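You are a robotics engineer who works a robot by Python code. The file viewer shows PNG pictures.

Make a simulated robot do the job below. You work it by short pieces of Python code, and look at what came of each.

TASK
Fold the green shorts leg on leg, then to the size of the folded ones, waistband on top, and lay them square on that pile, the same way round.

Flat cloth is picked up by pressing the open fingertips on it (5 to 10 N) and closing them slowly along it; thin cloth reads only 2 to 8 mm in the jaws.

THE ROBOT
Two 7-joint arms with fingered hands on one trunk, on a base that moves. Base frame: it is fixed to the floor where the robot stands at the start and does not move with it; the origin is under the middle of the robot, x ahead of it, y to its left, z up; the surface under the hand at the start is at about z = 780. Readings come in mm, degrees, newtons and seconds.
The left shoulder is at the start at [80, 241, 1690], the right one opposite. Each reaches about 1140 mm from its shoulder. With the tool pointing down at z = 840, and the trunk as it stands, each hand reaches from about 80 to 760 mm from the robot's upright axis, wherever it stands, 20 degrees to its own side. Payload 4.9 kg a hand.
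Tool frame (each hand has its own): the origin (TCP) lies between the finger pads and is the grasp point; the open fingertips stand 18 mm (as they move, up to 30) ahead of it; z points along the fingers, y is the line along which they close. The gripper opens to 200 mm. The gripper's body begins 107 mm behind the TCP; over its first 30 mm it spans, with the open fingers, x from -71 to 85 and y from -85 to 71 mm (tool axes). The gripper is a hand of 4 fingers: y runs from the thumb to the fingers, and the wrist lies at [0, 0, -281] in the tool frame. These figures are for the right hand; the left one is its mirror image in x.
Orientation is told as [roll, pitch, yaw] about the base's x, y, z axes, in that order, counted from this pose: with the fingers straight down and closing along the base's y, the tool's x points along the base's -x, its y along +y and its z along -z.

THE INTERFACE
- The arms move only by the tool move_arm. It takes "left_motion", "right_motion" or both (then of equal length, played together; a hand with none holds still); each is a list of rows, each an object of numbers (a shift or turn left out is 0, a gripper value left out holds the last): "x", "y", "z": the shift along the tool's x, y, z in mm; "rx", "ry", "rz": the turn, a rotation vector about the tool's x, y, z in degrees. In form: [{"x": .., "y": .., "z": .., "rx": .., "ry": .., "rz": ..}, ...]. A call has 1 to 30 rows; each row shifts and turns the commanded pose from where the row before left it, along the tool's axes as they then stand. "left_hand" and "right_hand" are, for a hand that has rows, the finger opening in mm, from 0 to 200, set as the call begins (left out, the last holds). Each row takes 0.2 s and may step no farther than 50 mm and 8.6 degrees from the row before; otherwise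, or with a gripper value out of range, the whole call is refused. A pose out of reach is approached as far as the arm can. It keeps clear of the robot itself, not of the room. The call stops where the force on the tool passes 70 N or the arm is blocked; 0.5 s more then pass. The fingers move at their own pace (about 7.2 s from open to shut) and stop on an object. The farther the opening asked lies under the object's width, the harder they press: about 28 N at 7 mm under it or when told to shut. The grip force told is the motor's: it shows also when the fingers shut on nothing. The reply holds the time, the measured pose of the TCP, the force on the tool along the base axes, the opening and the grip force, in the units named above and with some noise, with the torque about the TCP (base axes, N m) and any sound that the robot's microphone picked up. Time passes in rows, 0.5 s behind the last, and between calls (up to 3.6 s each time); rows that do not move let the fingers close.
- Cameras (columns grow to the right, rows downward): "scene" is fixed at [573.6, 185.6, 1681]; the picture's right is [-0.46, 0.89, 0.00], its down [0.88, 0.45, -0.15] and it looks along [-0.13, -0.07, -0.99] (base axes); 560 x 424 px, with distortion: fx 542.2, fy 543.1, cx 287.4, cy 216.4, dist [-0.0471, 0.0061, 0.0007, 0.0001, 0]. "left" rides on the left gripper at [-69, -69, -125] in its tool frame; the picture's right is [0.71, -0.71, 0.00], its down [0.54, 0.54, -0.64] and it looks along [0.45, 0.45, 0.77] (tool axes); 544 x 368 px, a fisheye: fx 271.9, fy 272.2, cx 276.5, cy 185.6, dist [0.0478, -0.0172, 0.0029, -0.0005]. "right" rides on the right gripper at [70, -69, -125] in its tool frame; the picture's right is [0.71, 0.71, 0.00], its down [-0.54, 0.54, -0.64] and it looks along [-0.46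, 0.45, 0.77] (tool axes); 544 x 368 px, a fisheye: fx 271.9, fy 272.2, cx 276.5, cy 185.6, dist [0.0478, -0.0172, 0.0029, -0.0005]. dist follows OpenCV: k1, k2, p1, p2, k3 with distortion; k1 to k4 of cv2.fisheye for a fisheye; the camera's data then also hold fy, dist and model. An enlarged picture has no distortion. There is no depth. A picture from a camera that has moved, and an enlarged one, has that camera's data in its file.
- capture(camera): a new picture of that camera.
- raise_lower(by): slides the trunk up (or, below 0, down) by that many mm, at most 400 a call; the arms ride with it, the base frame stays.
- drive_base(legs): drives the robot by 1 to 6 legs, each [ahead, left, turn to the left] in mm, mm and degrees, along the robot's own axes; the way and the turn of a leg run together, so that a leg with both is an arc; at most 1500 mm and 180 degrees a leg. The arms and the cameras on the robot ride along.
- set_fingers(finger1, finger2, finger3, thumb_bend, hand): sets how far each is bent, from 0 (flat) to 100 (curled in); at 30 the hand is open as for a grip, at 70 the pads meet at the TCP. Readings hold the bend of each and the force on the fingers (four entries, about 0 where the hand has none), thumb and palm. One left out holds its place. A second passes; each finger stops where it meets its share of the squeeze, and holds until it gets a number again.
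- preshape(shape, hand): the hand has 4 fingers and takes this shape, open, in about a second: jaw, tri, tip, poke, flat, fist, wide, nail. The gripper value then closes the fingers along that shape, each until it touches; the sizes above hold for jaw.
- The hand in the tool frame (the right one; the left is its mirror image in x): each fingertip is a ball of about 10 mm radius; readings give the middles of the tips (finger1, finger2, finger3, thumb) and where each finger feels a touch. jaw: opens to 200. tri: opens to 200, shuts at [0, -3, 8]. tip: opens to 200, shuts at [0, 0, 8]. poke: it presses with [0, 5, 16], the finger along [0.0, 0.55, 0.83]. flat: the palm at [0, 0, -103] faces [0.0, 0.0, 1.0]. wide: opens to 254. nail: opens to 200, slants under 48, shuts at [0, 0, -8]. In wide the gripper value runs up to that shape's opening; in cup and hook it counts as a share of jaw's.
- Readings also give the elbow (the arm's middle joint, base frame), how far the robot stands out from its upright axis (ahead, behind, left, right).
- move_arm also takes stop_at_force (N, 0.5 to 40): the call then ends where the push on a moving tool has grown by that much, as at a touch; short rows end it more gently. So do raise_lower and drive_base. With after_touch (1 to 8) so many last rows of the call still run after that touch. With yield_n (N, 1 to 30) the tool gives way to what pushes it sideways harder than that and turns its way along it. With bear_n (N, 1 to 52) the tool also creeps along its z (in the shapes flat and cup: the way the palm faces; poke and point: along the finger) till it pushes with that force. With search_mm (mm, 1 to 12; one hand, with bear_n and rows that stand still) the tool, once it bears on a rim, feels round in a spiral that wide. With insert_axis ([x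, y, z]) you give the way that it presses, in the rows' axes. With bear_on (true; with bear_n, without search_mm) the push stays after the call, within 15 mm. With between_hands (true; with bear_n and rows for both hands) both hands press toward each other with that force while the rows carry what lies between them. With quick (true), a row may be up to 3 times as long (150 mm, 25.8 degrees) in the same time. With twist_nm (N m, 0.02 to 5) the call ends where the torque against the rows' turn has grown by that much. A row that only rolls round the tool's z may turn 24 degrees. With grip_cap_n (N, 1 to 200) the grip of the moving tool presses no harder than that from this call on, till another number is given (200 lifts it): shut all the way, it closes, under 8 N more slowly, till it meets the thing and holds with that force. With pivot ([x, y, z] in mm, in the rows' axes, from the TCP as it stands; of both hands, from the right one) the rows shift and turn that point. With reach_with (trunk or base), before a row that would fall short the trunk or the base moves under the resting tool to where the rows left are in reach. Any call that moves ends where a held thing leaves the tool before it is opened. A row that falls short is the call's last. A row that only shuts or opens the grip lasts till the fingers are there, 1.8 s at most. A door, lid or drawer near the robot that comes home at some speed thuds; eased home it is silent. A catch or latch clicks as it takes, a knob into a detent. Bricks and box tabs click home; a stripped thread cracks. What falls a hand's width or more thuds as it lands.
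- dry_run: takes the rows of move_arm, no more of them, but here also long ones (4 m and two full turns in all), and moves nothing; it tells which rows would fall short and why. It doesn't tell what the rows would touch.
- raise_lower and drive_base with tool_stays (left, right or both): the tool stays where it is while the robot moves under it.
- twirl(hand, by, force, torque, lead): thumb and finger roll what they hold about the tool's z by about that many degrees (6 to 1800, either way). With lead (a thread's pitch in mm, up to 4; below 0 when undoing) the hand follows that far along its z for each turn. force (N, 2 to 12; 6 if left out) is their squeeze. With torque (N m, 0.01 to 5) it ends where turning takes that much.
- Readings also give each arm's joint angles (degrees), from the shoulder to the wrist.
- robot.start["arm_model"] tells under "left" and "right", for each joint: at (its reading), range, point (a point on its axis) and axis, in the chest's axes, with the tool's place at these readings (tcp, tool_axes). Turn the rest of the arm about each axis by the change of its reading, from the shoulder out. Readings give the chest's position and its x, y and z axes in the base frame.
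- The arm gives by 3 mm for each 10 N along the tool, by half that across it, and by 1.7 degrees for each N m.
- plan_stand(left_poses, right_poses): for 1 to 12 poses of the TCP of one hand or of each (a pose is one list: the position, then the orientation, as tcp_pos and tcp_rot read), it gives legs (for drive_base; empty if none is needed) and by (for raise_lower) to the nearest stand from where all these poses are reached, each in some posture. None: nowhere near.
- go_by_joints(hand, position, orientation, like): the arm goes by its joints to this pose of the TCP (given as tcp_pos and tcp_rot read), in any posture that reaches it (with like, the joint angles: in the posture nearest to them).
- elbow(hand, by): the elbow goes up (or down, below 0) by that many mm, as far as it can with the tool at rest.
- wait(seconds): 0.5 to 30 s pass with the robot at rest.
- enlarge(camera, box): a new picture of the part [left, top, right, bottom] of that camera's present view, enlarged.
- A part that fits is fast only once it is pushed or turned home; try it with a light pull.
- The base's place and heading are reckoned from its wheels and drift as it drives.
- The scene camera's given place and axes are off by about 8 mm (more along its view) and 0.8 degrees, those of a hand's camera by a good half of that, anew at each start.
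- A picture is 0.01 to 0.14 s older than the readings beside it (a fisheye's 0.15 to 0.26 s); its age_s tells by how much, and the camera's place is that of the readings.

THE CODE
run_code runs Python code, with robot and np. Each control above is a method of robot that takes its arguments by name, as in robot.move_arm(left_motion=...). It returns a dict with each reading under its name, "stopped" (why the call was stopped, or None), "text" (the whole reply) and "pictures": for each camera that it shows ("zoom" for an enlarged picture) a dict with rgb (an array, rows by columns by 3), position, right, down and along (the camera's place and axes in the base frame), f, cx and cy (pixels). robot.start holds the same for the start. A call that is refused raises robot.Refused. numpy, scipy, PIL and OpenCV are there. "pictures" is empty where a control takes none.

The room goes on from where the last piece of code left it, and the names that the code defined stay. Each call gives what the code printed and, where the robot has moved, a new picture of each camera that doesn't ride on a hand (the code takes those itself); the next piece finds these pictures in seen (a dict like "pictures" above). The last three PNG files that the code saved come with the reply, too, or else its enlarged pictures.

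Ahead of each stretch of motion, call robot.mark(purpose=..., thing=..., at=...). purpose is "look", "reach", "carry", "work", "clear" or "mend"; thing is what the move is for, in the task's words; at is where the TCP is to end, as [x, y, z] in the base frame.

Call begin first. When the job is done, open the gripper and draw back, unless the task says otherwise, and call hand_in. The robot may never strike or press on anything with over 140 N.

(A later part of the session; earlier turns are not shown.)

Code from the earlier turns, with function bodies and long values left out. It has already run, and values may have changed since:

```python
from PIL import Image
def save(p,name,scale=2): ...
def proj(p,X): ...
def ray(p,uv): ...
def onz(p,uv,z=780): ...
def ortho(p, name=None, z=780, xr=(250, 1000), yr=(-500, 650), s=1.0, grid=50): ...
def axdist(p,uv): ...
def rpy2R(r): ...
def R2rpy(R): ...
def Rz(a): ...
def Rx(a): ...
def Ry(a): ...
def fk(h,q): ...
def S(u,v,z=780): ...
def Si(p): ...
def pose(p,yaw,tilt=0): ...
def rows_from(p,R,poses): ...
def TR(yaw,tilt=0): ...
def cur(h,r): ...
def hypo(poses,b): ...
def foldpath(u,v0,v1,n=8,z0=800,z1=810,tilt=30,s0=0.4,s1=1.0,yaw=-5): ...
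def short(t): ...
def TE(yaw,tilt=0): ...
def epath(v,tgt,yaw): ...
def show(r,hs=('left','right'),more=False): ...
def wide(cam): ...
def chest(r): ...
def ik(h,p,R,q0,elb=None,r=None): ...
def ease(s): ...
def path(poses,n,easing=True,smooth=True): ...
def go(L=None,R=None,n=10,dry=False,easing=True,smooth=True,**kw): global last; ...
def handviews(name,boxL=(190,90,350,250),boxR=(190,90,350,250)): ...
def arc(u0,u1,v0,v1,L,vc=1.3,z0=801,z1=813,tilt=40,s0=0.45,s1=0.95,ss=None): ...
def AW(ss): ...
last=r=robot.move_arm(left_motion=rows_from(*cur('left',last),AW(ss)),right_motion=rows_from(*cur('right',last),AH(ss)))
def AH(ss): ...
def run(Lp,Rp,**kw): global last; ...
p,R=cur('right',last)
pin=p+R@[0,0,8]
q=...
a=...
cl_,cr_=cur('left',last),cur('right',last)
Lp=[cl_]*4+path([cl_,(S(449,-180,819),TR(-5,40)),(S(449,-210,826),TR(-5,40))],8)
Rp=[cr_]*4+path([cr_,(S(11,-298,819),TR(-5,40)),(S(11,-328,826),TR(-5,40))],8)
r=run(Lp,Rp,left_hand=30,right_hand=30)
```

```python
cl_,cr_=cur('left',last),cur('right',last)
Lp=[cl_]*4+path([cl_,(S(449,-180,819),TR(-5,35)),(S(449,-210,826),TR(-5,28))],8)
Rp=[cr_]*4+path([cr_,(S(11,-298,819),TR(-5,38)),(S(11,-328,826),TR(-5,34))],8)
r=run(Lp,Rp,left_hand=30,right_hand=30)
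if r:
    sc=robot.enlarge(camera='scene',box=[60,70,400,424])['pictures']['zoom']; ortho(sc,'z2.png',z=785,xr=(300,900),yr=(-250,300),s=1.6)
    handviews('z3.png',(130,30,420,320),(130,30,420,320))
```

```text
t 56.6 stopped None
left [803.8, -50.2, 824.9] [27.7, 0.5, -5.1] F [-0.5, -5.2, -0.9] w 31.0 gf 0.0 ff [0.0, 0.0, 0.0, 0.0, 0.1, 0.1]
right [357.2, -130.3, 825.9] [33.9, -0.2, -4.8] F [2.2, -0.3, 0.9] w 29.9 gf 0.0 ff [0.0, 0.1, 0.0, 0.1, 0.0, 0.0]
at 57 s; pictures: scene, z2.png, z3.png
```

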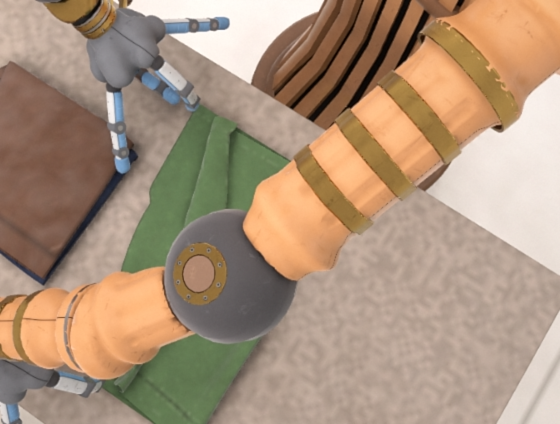

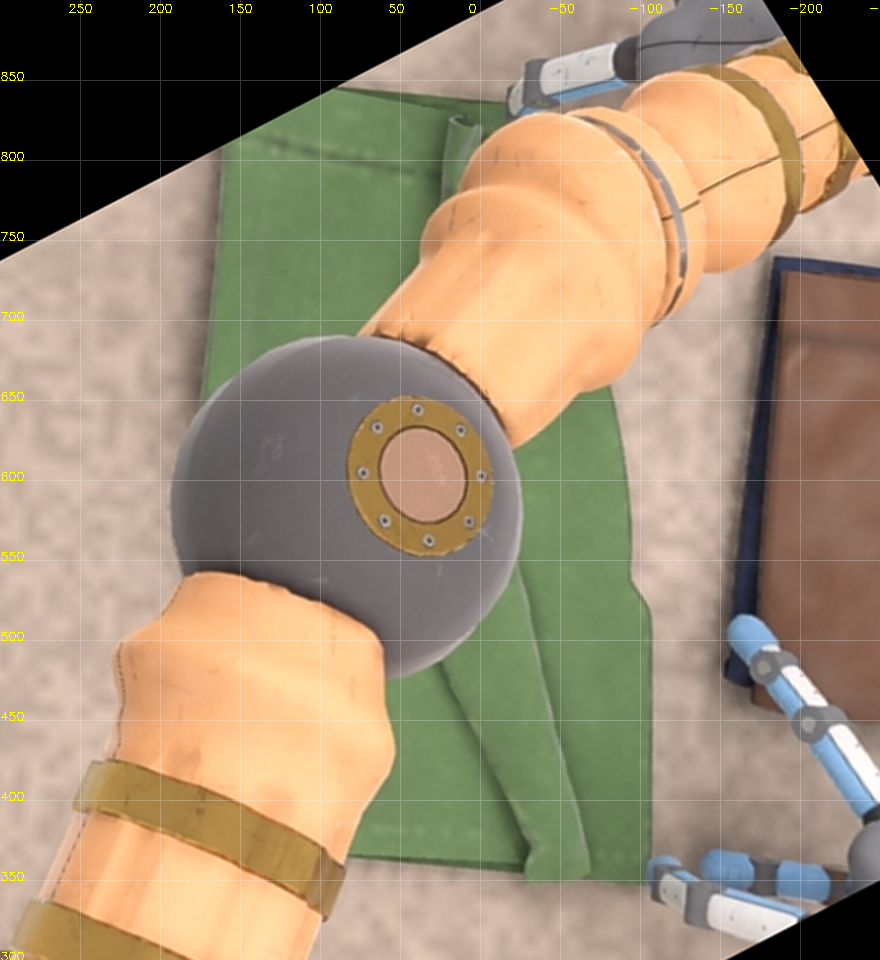

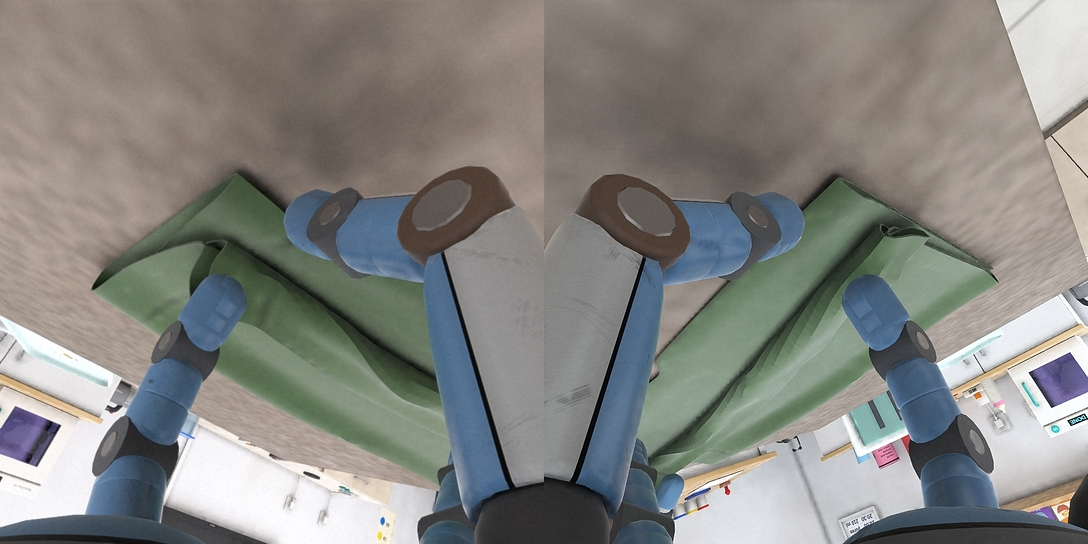

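```python
robot.mark(purpose='mend',thing='green shorts: turned-back side edge of the upper leg',at=[float(x) for x in S(120,-185,880)])
Lp=path([cur('left',last),(S(430,-200,870),TR(-5,18)),(S(350,-150,880),TR(-5,0))],12)
Rp=path([cur('right',last),(S(30,-290,875),TR(-5,22)),(S(120,-185,880),TR(-5,0))],12)
r=run(Lp,Rp,left_hand=14,right_hand=14)
if r:
    show(r,more=True)
    WL=wide('left'); WR=wide('right')
    ortho(WL,'o_left.png',z=787,xr=(300,900),yr=(-250,250),s=1.6)
    ortho(WR,'o_right.png',z=787,xr=(300,900),yr=(-250,250),s=1.6)
    sc=robot.enlarge(camera='scene',box=[60,70,400,424])['pictures']['zoom']; ortho(sc,'z2.png',z=787,xr=(300,900),yr=(-250,250),s=1.6)
```

```text
t 60.2 stopped None
left [710.2, 17.2, 880.2] [0.0, -0.2, -4.8] F [1.7, -1.7, 0.6] w 14.5 gf 0.2 ff [0.1, 0.1, 0.0, 0.0, 0.1, 0.1]
right [478.7, 2.9, 879.5] [0.2, 0.1, -5.2] F [0.4, -2.2, 1.1] w 14.5 gf 0.1 ff [0.0, 0.0, 0.0, 0.1, 0.1, 0.0]
t 60.2 stopped None
left [710.2, 17.2, 880.2] [0.0, -0.2, -4.8] F [1.7, -1.7, 0.6] w 14.5 gf 0.2 ff [0.1, 0.1, 0.0, 0.0, 0.1, 0.1]
   tips [[-145.9, 0.3, -13.1], [0.0, 17.1, 8.4], [145.1, -0.4, -11.7], [-0.3, -16.6, 8.1]] bend [0.0, 67.0, 0.0, 67.0] q [41.5, 74.9, -101.7, 96.6, 72.9, -80.4, 164.6] elb [590.0, 409.0, 1244.0]
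right [478.7, 2.9, 879.5] [0.2, 0.1, -5.2] F [0.4, -2.2, 1.1] w 14.5 gf 0.1 ff [0.0, 0.0, 0.0, 0.1, 0.1, 0.0]
   tips [[144.5, 0.5, -12.5], [-0.4, 17.4, 7.6], [-146.6, -0.2, -13.5], [0.4, -16.7, 8.1]] bend [0.0, 67.0, 0.0, 67.0] q [20.4, 62.7, -98.9, 113.7, 61.4, -93.1, -11.6] elb [319.0, -382.0, 1158.0]
at 60 s; pictures: scene, o_left.png, o_right.png, z2.png
```

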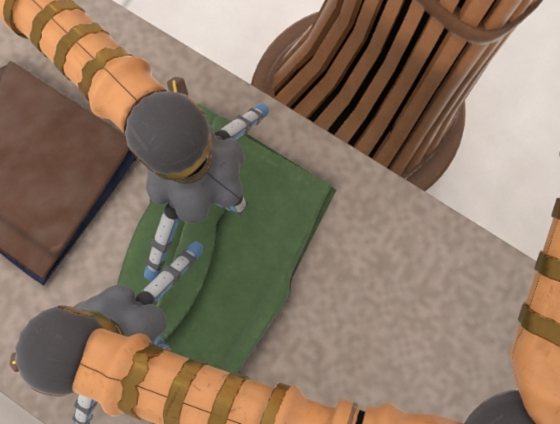

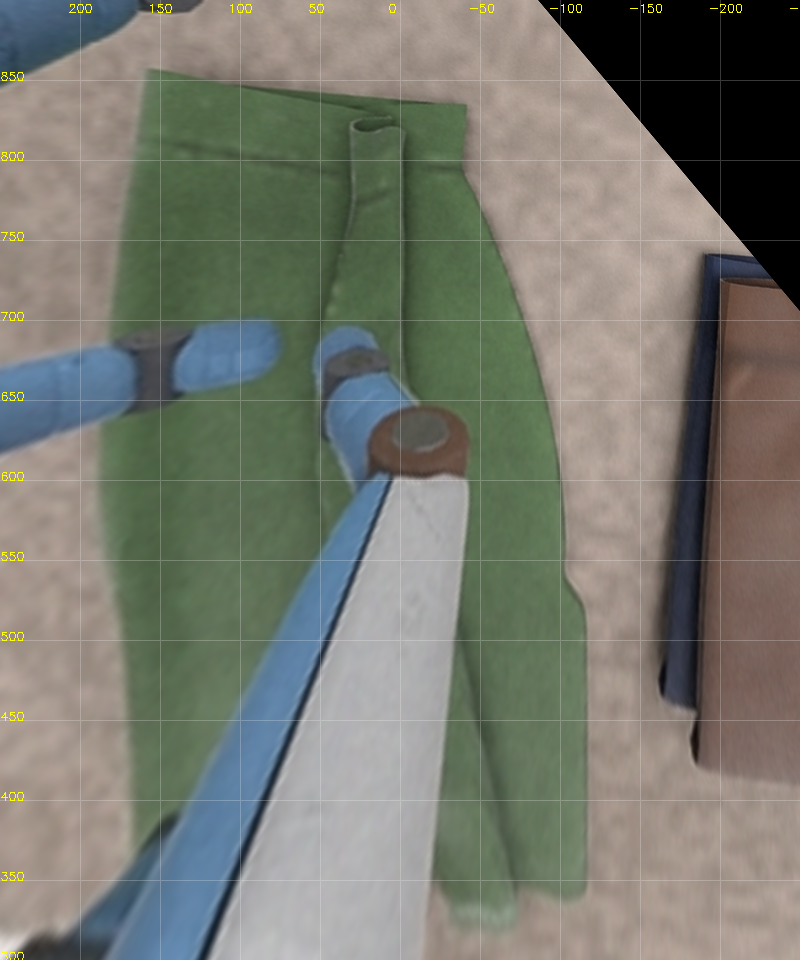

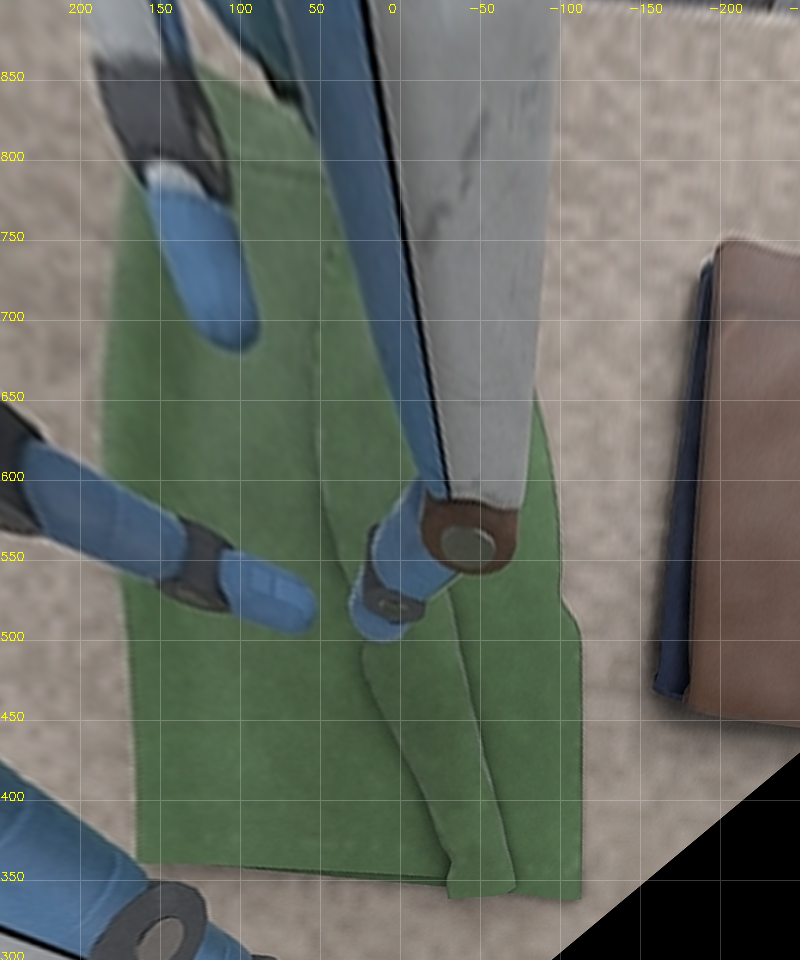

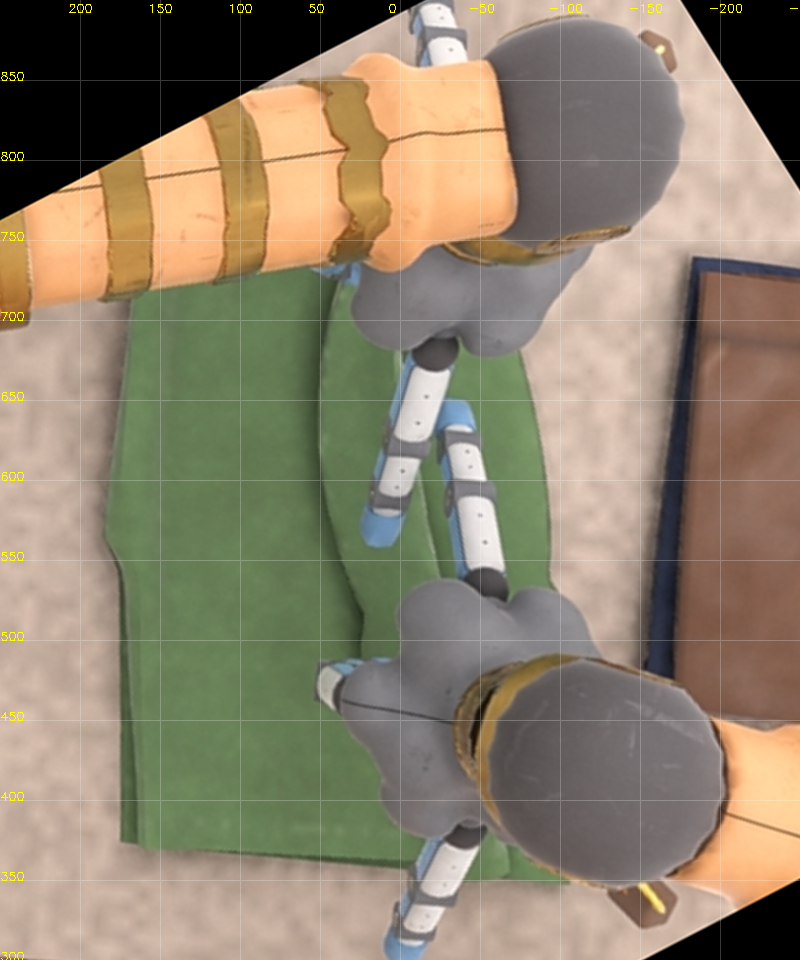

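```python
s1=robot.enlarge(camera='scene',box=[110,190,260,360])['pictures']['zoom']; save(s1,'z1.png',2)
def boxat(cam,X,half):
    p=robot.capture(camera=cam)['pictures'][cam]; uv=proj(p,X); H,W=p['rgb'].shape[:2]
    b=[int(max(0,uv[0]-half)),int(max(0,uv[1]-half)),int(min(W,uv[0]+half)),int(min(H,uv[1]+half))]
    return robot.enlarge(camera=cam,box=b)['pictures']['zoom']
a=boxat('left',[760,20,787],75); save(a,'z2.png',2)
b=boxat('right',[470,0,787],90); save(b,'z3.png',2)
```

```text
at 60 s; pictures: z1.png, z2.png, z3.png
```

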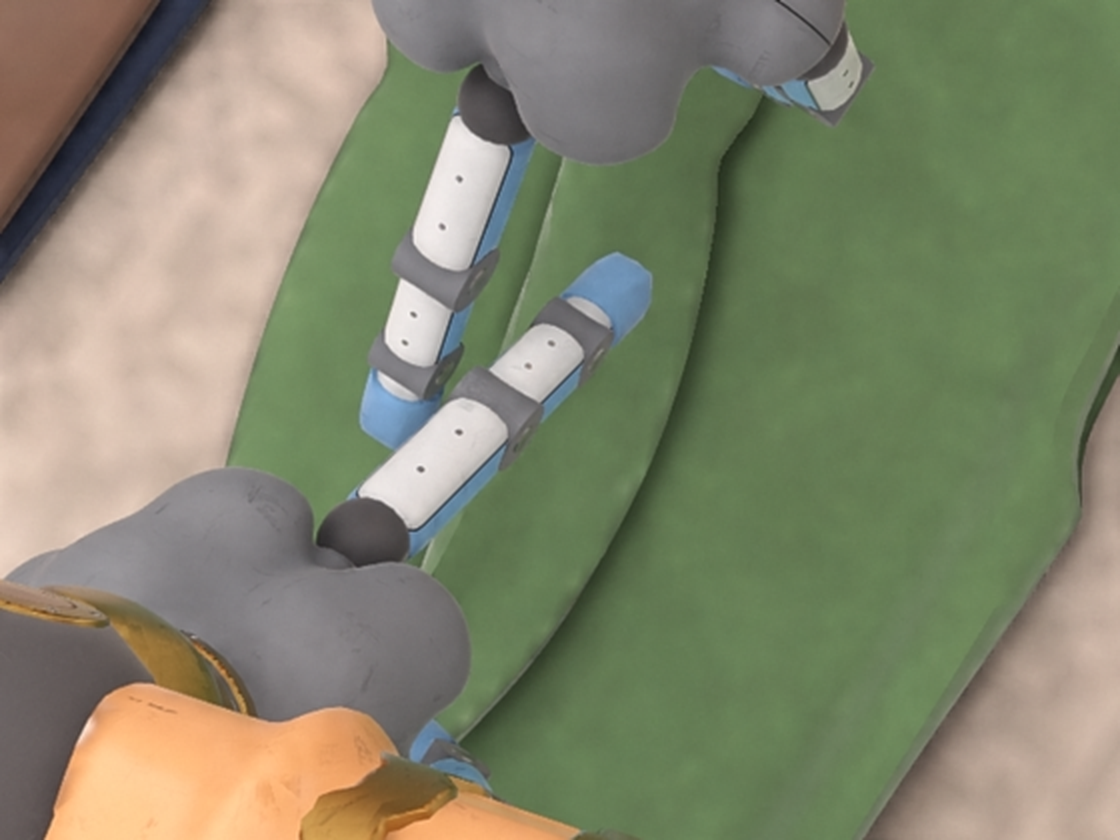

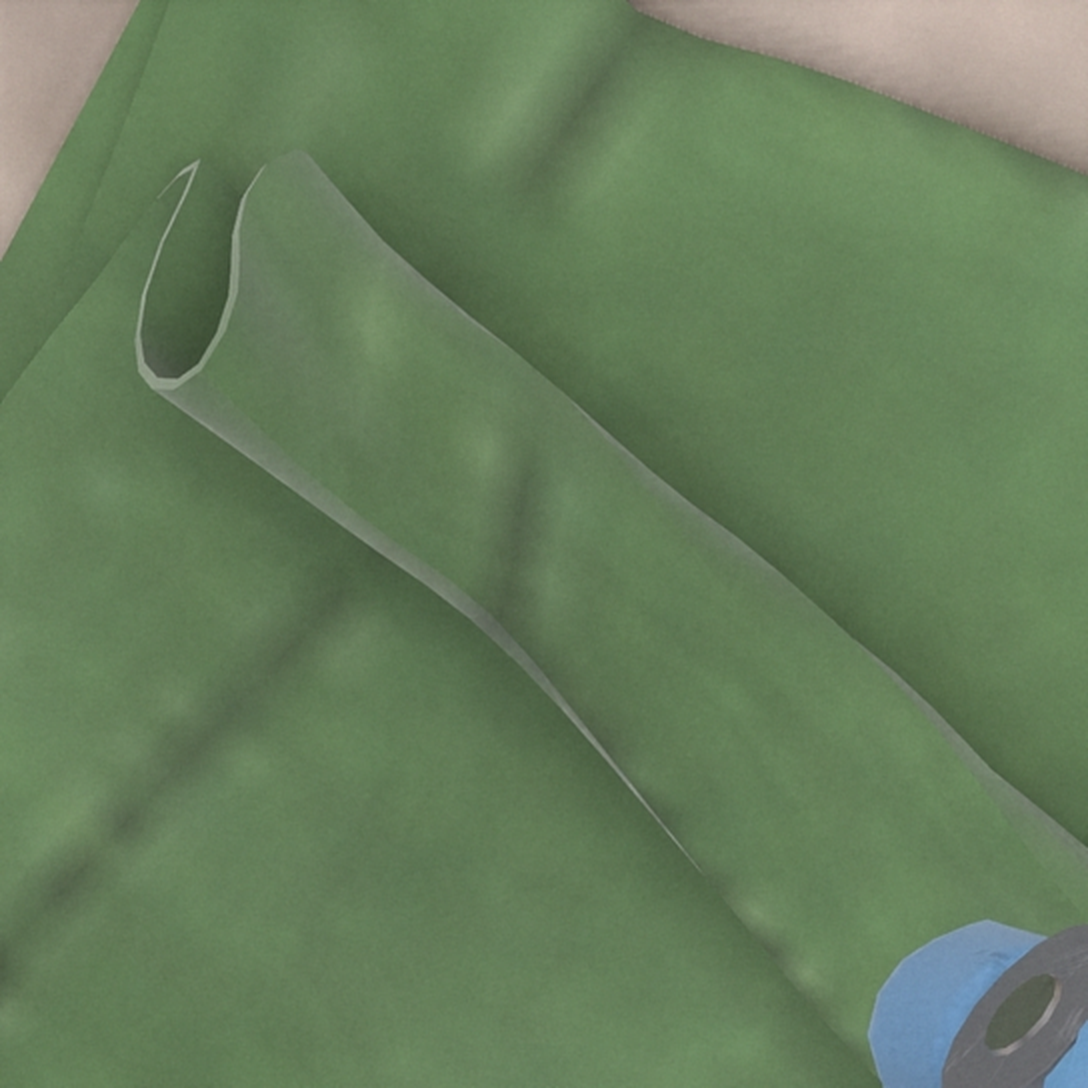

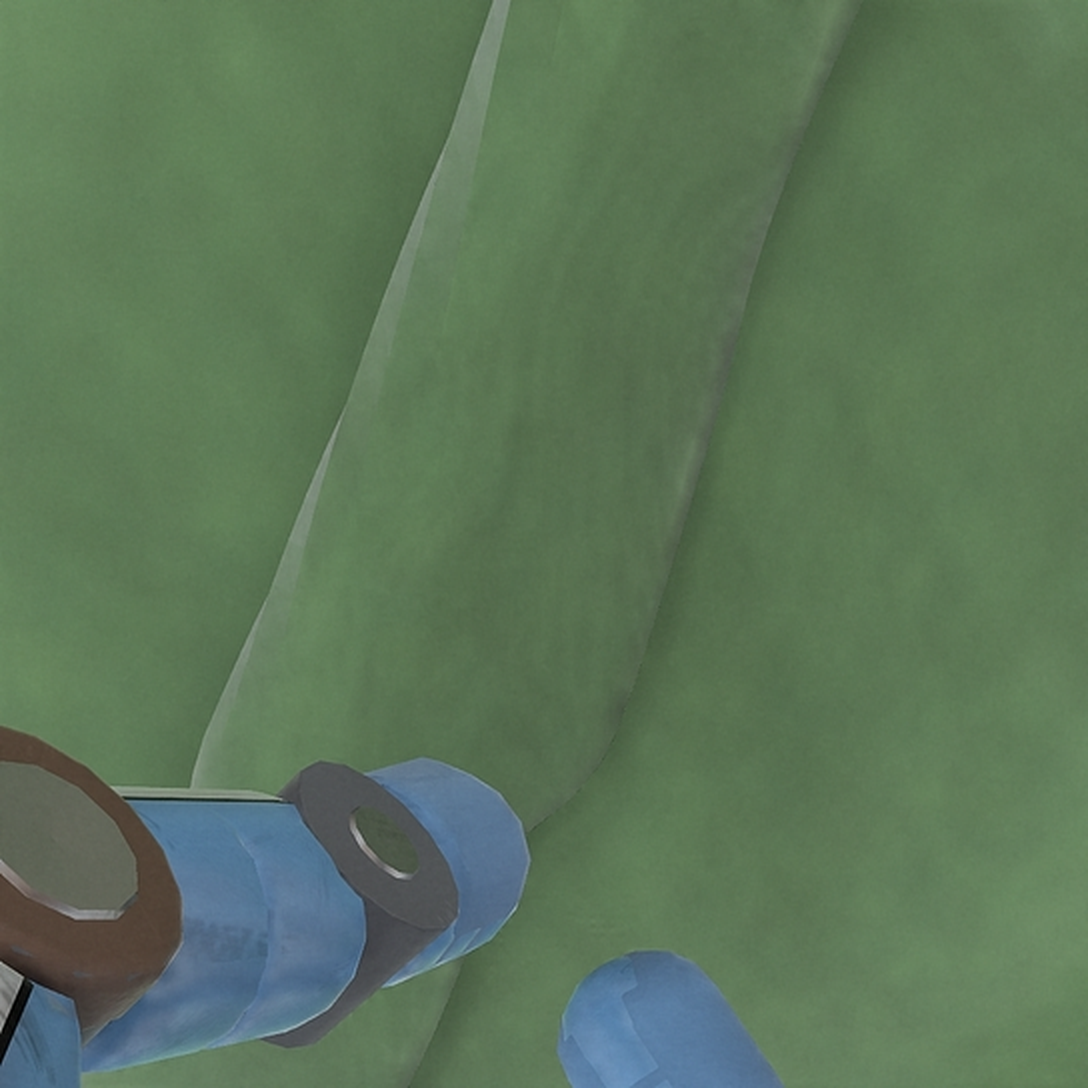

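```python
robot.mark(purpose='mend',thing='green shorts: turned-back side edge of the upper leg',at=[421.5,6.6,806])
Lp=path([cur('left',last),([750,43,845],TR(-5,-2)),([756.5,46,812],TR(-5,-3))],9)
Rp=path([cur('right',last),([428,5,845],TR(6,-2)),([421.5,6.6,812],TR(12,-3))],9)
r=run(Lp,Rp)
if r:
    z=[{}]*7
    last=r=robot.move_arm(left_motion=z,right_motion=z,bear_n=5); show(r,more=True)
    handviews('z3.png',(150,50,400,300),(150,50,400,300))
```

```text
t 62.7 stopped None
left [756.4, 46.3, 812.0] [-3.1, 0.0, -5.3] F [1.3, -0.5, 1.6] w 14.5 gf 0.1 ff [0.0, 0.0, 0.0, 0.0, 0.0, 0.0]
right [421.2, 6.1, 812.7] [-3.2, 0.2, 12.2] F [-0.8, -4.5, 1.6] w 14.5 gf 0.1 ff [0.0, 0.0, 0.0, 0.0, 0.1, 0.0]
t 64.4 stopped None
left [756.6, 45.5, 804.5] [-3.1, 0.0, -5.4] F [-0.4, -1.2, 1.8] w 13.9 gf 0.1 ff [0.0, 0.0, 0.1, 0.1, 0.0, 0.0]
   tips [[-145.9, 0.3, -13.1], [0.0, 17.1, 8.4], [145.1, -0.4, -11.7], [0.1, -16.4, 8.4]] bend [0.0, 67.0, 0.0, 67.0] q [43.4, 69.3, -103.4, 85.8, 70.9, -73.1, 153.1] elb [573.0, 417.0, 1202.0]
right [421.6, 5.2, 808.9] [-3.2, 0.2, 12.2] F [-0.1, -2.0, 2.3] w 14.5 gf 0.0 ff [0.1, 0.1, 0.0, 0.0, 0.0, 0.0]
   tips [[144.5, 0.5, -12.5], [-0.4, 17.4, 7.6], [-146.6, -0.2, -13.5], [0.4, -16.7, 8.1]] bend [0.0, 67.0, 0.0, 67.0] q [20.2, 61.8, -110.5, 115.6, 54.6, -88.8, -21.5] elb [313.0, -378.0, 1145.0]
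at 64 s; pictures: scene, z3.png
```

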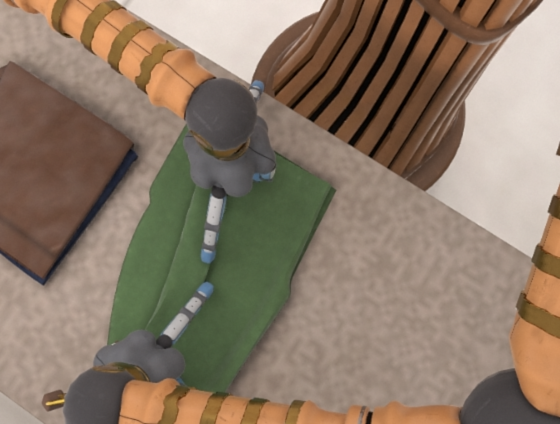

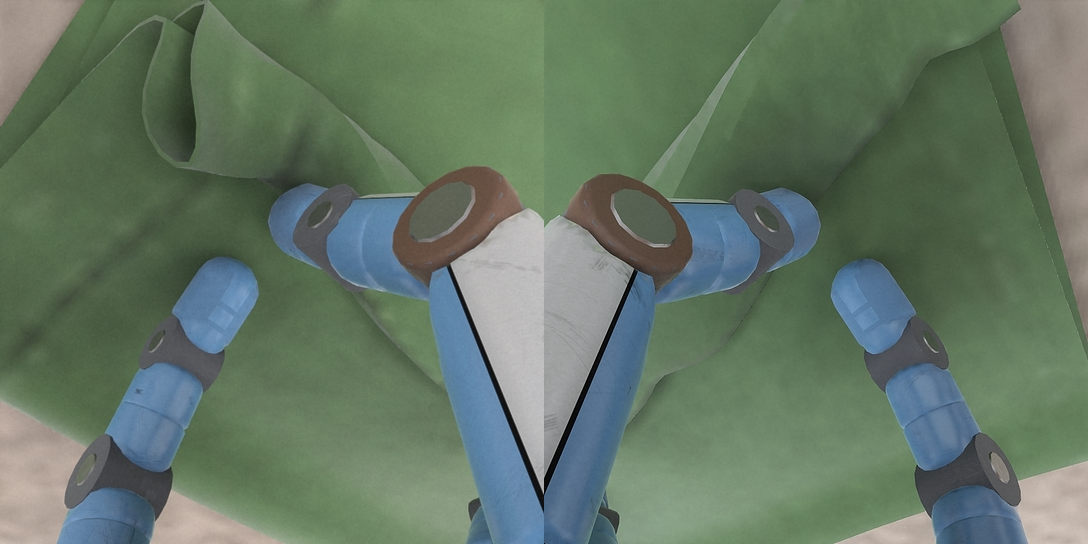

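```python
last=r=robot.move_arm(left_motion=[{'z':1}]+[{}]*5,right_motion=[{'z':4}]+[{}]*5,bear_n=5.5); show(r); print(r.get('left_mean force'),r.get('right_mean force'),r['left_moment'],r['right_moment'])
```

```text
t 66.1 stopped None
left [756.7, 45.1, 803.3] [-3.1, -0.1, -5.3] F [-0.8, 0.1, 5.7] w 13.6 gf 0.0 ff [0.0, 0.1, 0.0, 0.1, 0.1, 0.0]
right [421.7, 5.1, 804.4] [-3.2, 0.2, 12.2] F [0.0, -2.2, 4.4] w 14.5 gf 0.1 ff [0.0, 0.0, 0.1, 0.0, 0.1, 0.0]
[-0.89, 0.05, 4.53] [-0.09, -2.46, 4.05] [-0.19, 0.04, -0.11] [0.57, -0.15, 0.0]
at 66 s; pictures: scene
```

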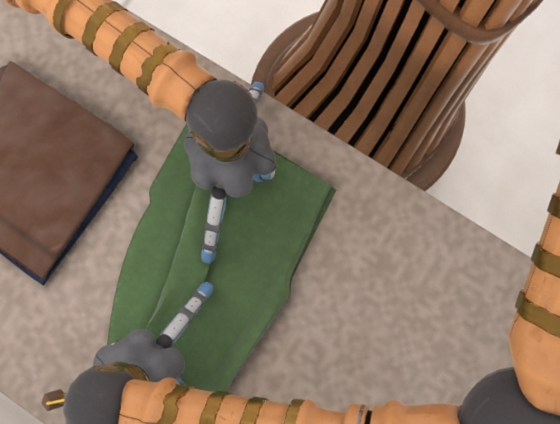

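```python
def stroke(h,yaw,w0,w1,n,t0):
    p,R=cur(h,last); d=Rz(yaw)@np.array([0,-1.,0]); out=[]
    for i in range(1,n+1):
        w=min(w1,w0+5.6*i); tilt=-np.degrees(np.arctan(1.8/(w+20)))
        out.append((p+d*(w-w0)/2,TR(yaw,tilt)))
    return rows_from(p,TR(yaw,t0),out)
robot.mark(purpose='mend',thing='green shorts: stroke the side edge flat',at=[433,-50,803])
l=stroke('left',-5,14,64,9,-3); r_=stroke('right',12,14,64,9,-3)
print(short(robot.dry_run(left_motion=stroke('left',-5,14,110,18,-3),right_motion=stroke('right',12,14,110,18,-3))['text']))
last=r=robot.move_arm(left_motion=l,right_motion=r_,bear_n=5,left_hand=64,right_hand=64); show(r)
handviews('z3.png',(130,30,420,320),(130,30,420,320))
sc=robot.enlarge(camera='scene',box=[60,70,400,424])['pictures']['zoom']; _=ortho(sc,'z2.png',z=787,xr=(300,900),yr=(-250,250),s=1.6)
```

```text
every row is in reach
t 68.4 stopped None
left [754.6, 20.0, 797.0] [-1.4, 0.0, -5.3] F [-0.2, -2.7, 8.6] w 23.8 gf 3.0 ff [0.0, 0.0, 0.0, 0.0, 0.1, 0.0]
right [426.5, -18.9, 803.2] [-1.3, -0.2, 12.2] F [0.0, -3.2, 5.9] w 70.5 gf 0.2 ff [0.0, 0.1, 0.1, 0.1, 0.1, 0.1]
at 69 s; pictures: scene, z3.png, z2.png
```

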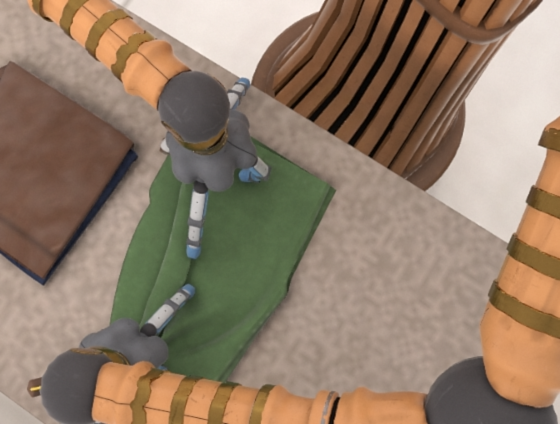

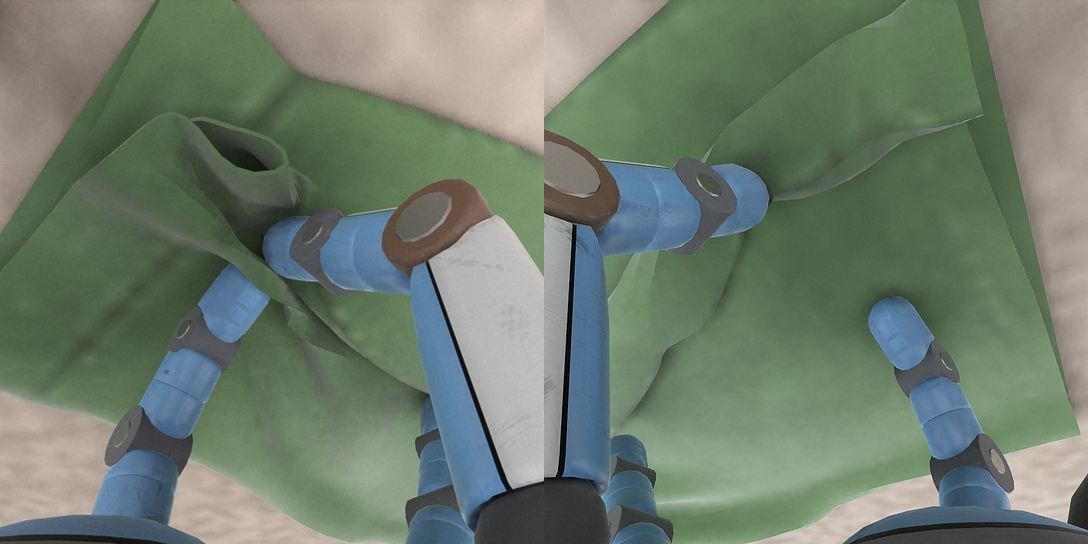

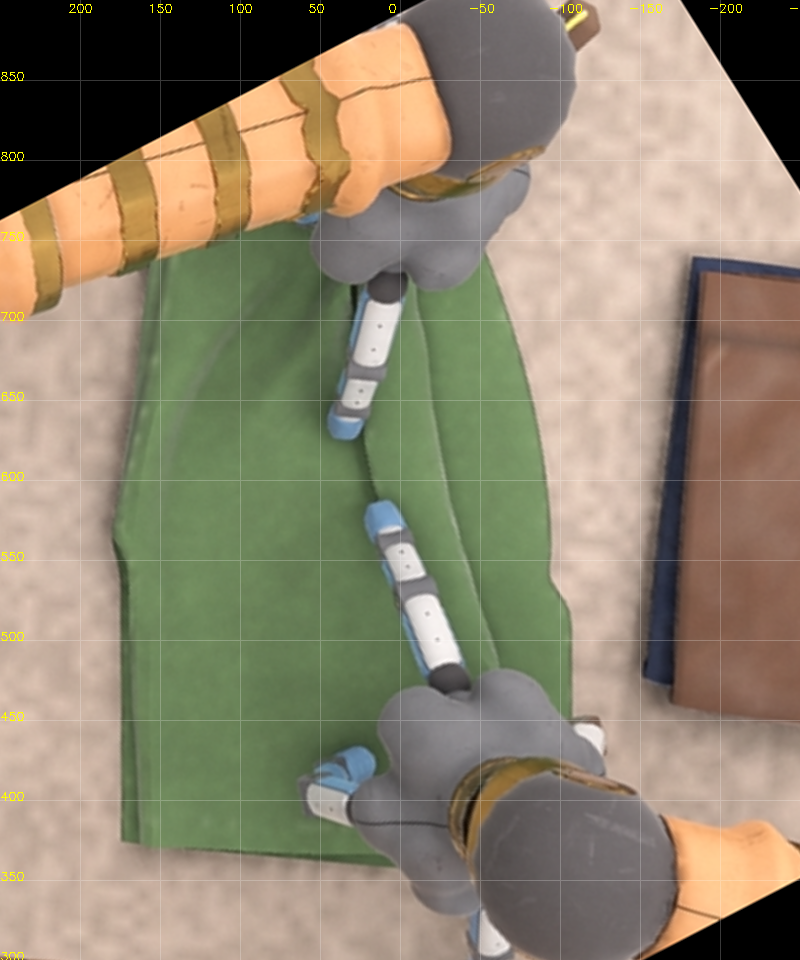

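```python
show(last,more=True); print(last['text'][:200]); print([l for l in last['text'].split('\n') if ':' not in l or 'touch' in l or 'hand' in l])
a=robot.enlarge(camera='left',box=[150,60,380,290])['pictures']['zoom']; save(a,'z1.png',2)
b=wide('right'); _=ortho(b,'z2.png',z=787,xr=(300,900),yr=(-250,250),s=1.6)
b=wide('left'); _=ortho(b,'z3.png',z=787,xr=(500,900),yr=(-150,250),s=2.4)
```

```text
t 68.4 stopped None
left [754.6, 20.0, 797.0] [-1.4, 0.0, -5.3] F [-0.2, -2.7, 8.6] w 23.8 gf 3.0 ff [0.0, 0.0, 0.0, 0.0, 0.1, 0.0]
   tips [[-117.0, -0.6, 4.4], [0.6, 10.6, 2.6], [125.0, 0.2, 2.0], [-1.0, -14.3, 3.4]] bend [25.0, 72.0, 20.0, 65.0] q [39.1, 68.6, -102.6, 82.7, 70.1, -74.2, 154.5] elb [578.0, 387.0, 1197.0]
right [426.5, -18.9, 803.2] [-1.3, -0.2, 12.2] F [0.0, -3.2, 5.9] w 70.5 gf 0.2 ff [0.0, 0.1, 0.1, 0.1, 0.1, 0.1]
   tips [[146.5, -0.3, -13.8], [0.0, 41.8, 7.9], [-145.1, -0.4, -12.5], [-0.3, -41.5, 5.3]] bend [0.0, 57.0, 0.0, 55.0] q [24.7, 62.2, -111.8, 115.9, 54.6, -85.8, -25.2] elb [295.0, -403.0, 1147.0]
clock: 68.4
left_tcp_pos: [754.6, 20.0, 797.0]
left_tcp_rot: [-1.4, 0.0, -5.3]
left_wrist_force: [-0.2, -2.7, 8.6]
left_moment: [0.75, 0.19, -0.14]
left_width: 23.8
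left_finger_force: 3.0
left_shape: 
[]
at 69 s; pictures: z1.png, z2.png, z3.png
```

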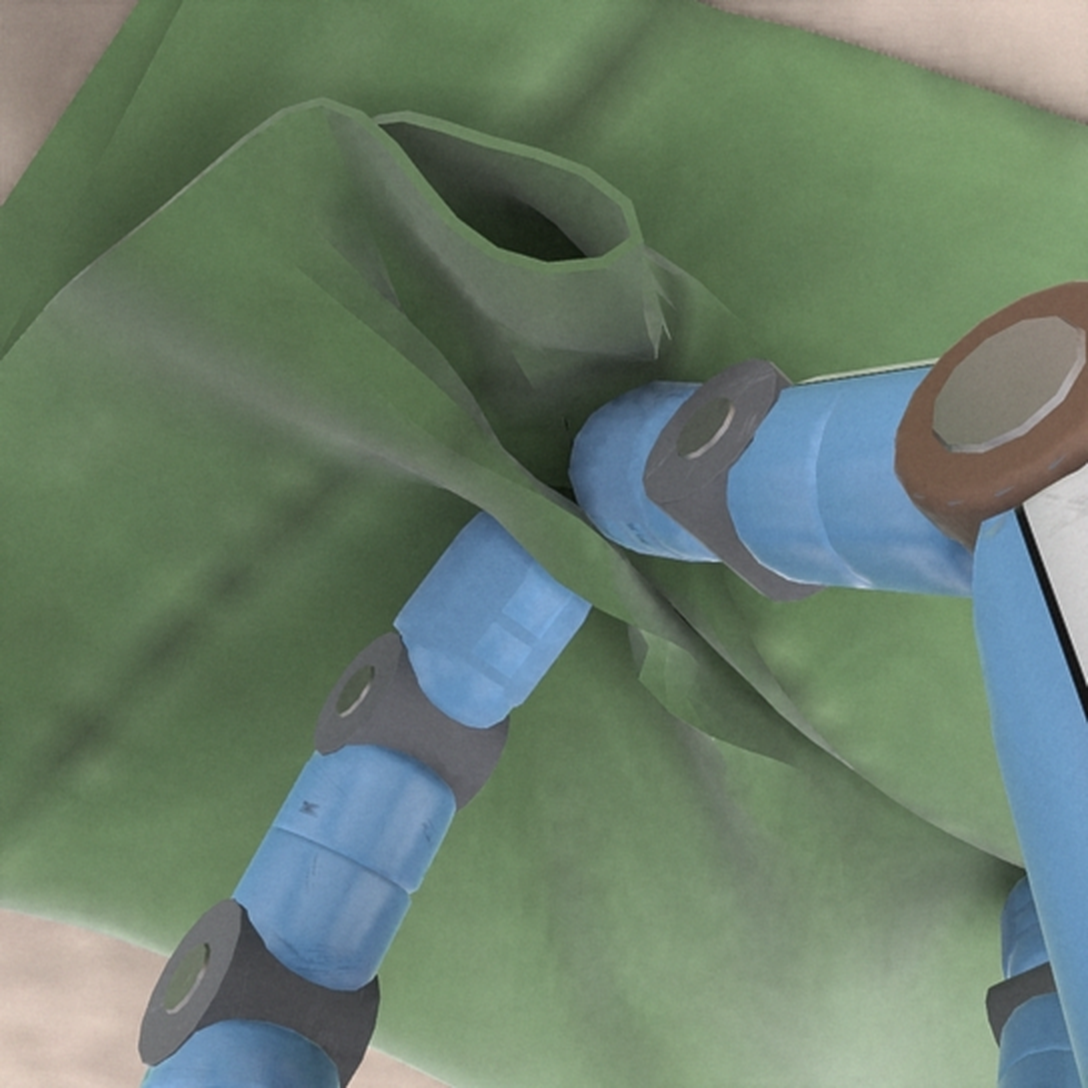

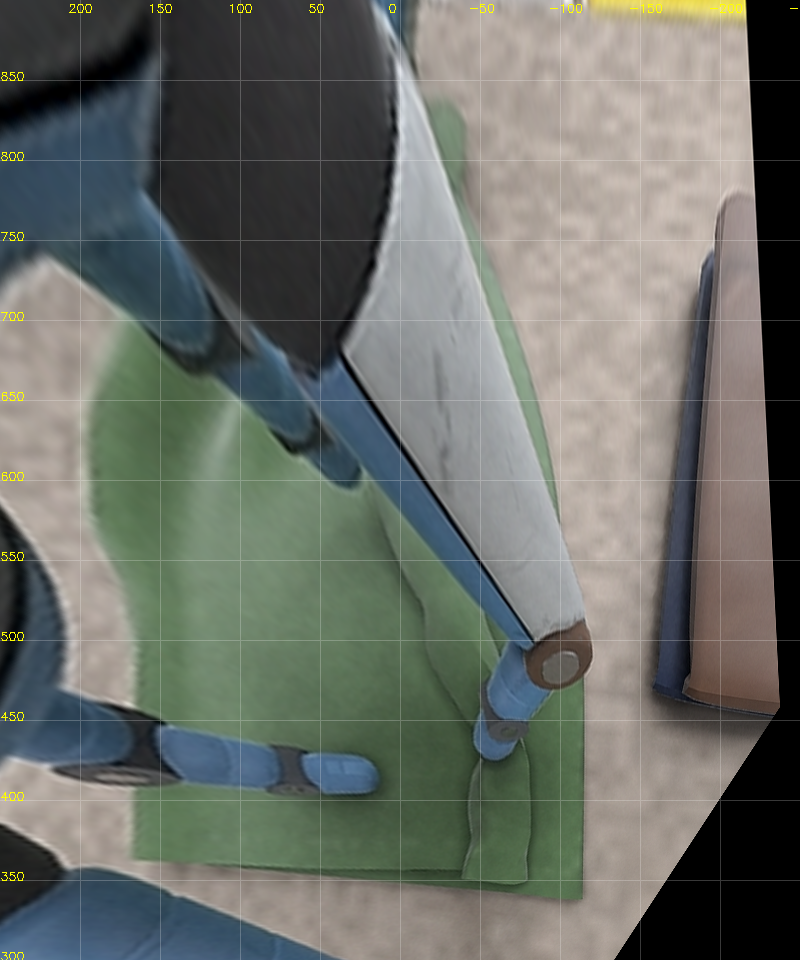

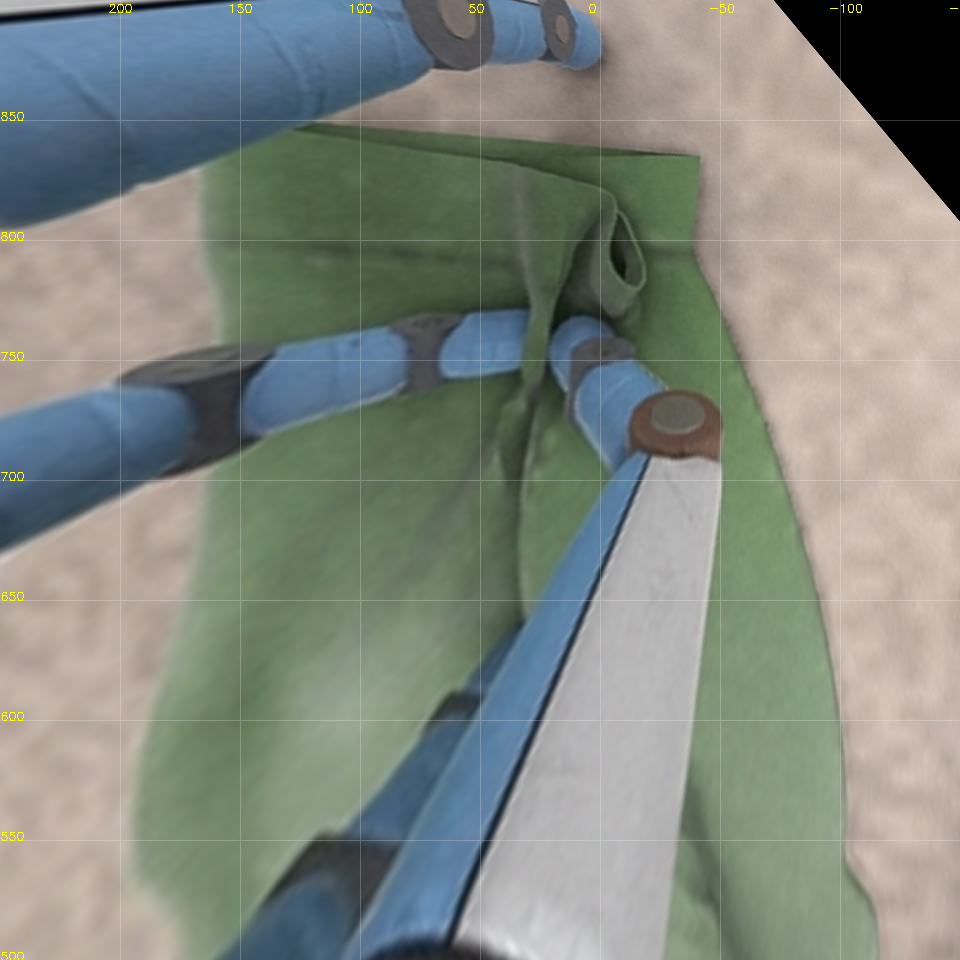

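```python
last=r=robot.move_arm(left_motion=[{'z':-1.5}]*3+[{'z':-0.8}]*5+[{}]*4,left_hand=64); show(r,more=True)
handviews('z3.png',(130,30,420,320),(130,30,420,320))
b=wide('left'); _=ortho(b,'z2.png',z=787,xr=(500,900),yr=(-150,250),s=2.4)
```

```text
t 71.1 stopped None
left [754.1, 20.3, 802.4] [-1.4, 0.0, -5.3] F [1.7, -2.7, 1.2] w 22.0 gf 0.4 ff [0.0, 0.0, 0.1, 0.1, 0.0, 0.0]
   tips [[-143.0, -0.7, -10.6], [-0.2, 16.3, 7.3], [139.8, 0.2, -7.5], [0.3, -19.7, 6.9]] bend [0.0, 68.0, 0.0, 65.0] q [39.4, 68.8, -102.3, 83.5, 70.1, -74.8, 154.8] elb [579.0, 389.0, 1199.0]
right [426.6, -18.9, 803.5] [-1.3, -0.1, 12.2] F [-0.5, -2.7, 6.3] w 65.2 gf 0.1 ff [0.0, 0.0, 0.1, 0.0, 0.0, 0.0]
   tips [[146.5, -0.3, -13.8], [0.0, 41.8, 7.9], [-145.1, -0.4, -12.5], [-0.4, -42.1, 8.4]] bend [0.0, 57.0, 0.0, 57.0] q [24.7, 62.2, -111.8, 116.1, 54.6, -85.9, -25.0] elb [295.0, -403.0, 1147.0]
at 71 s; pictures: scene, z3.png, z2.png
```

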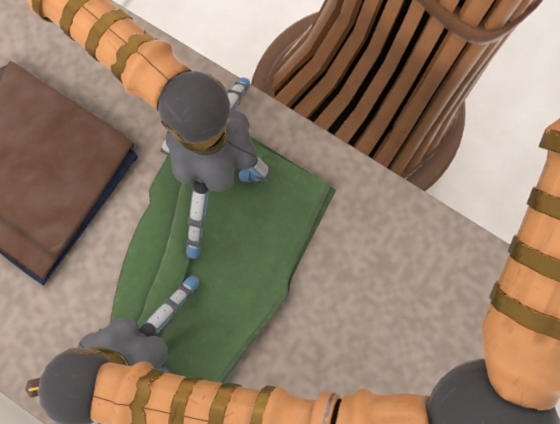

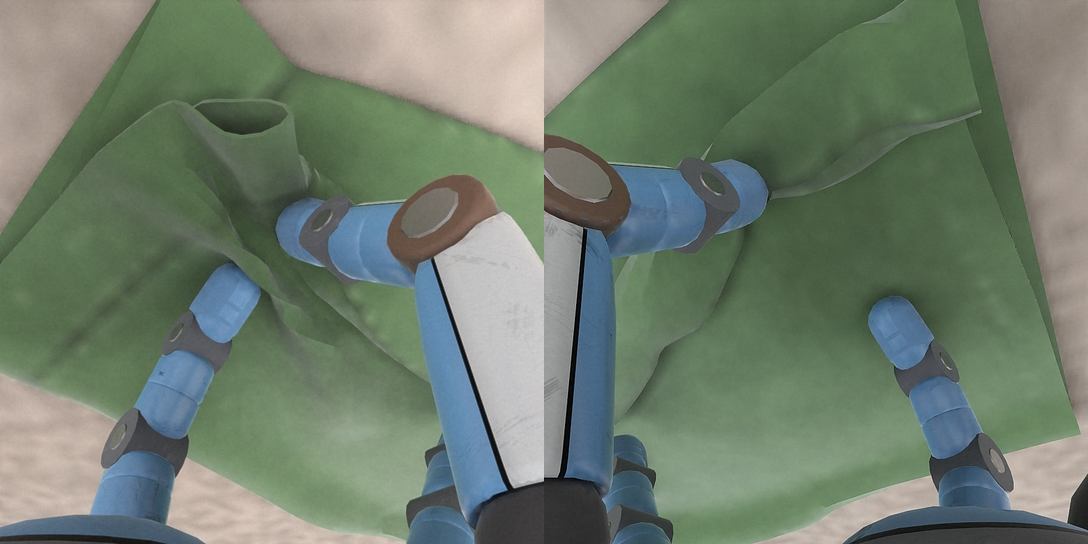

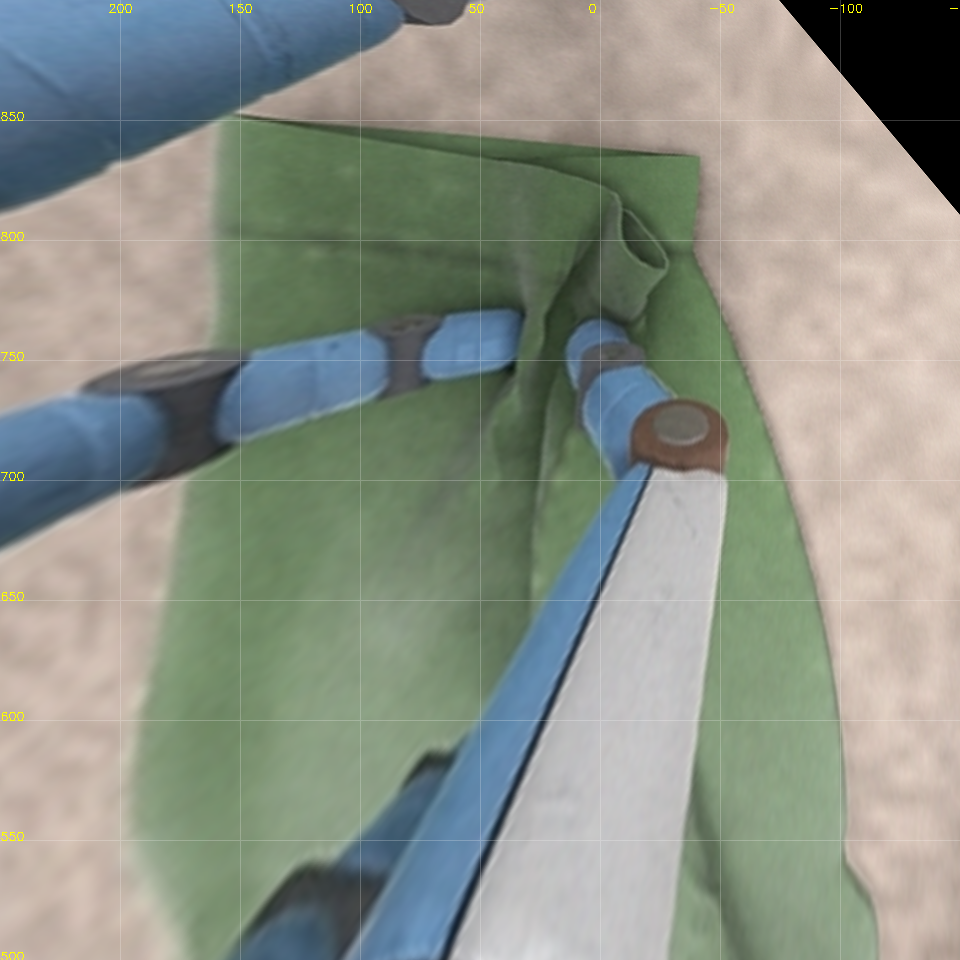

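```python
last=r=robot.move_arm(left_motion=[{'z':-0.7}]*3+[{}]*5,left_hand=64); show(r,hs=['left'],more=True)
handviews('z3.png',(130,30,420,320),(130,30,420,320))
b=wide('left'); _=ortho(b,'z2.png',z=787,xr=(500,900),yr=(-150,250),s=2.4)
```

```text
t 72.8 stopped None
left [754.1, 20.8, 804.1] [-1.4, 0.0, -5.3] F [1.4, -3.7, -0.7] w 22.0 gf 1.1 ff [0.0, 0.1, 0.0, 0.0, 0.0, 0.0]
   tips [[-143.0, -0.7, -10.6], [0.8, 18.0, 6.5], [139.8, 0.2, -7.5], [0.1, -21.4, 7.9]] bend [0.0, 67.0, 0.0, 65.0] q [39.5, 68.9, -102.2, 83.7, 70.1, -75.0, 154.9] elb [579.0, 390.0, 1200.0]
at 73 s; pictures: scene, z3.png, z2.png
```

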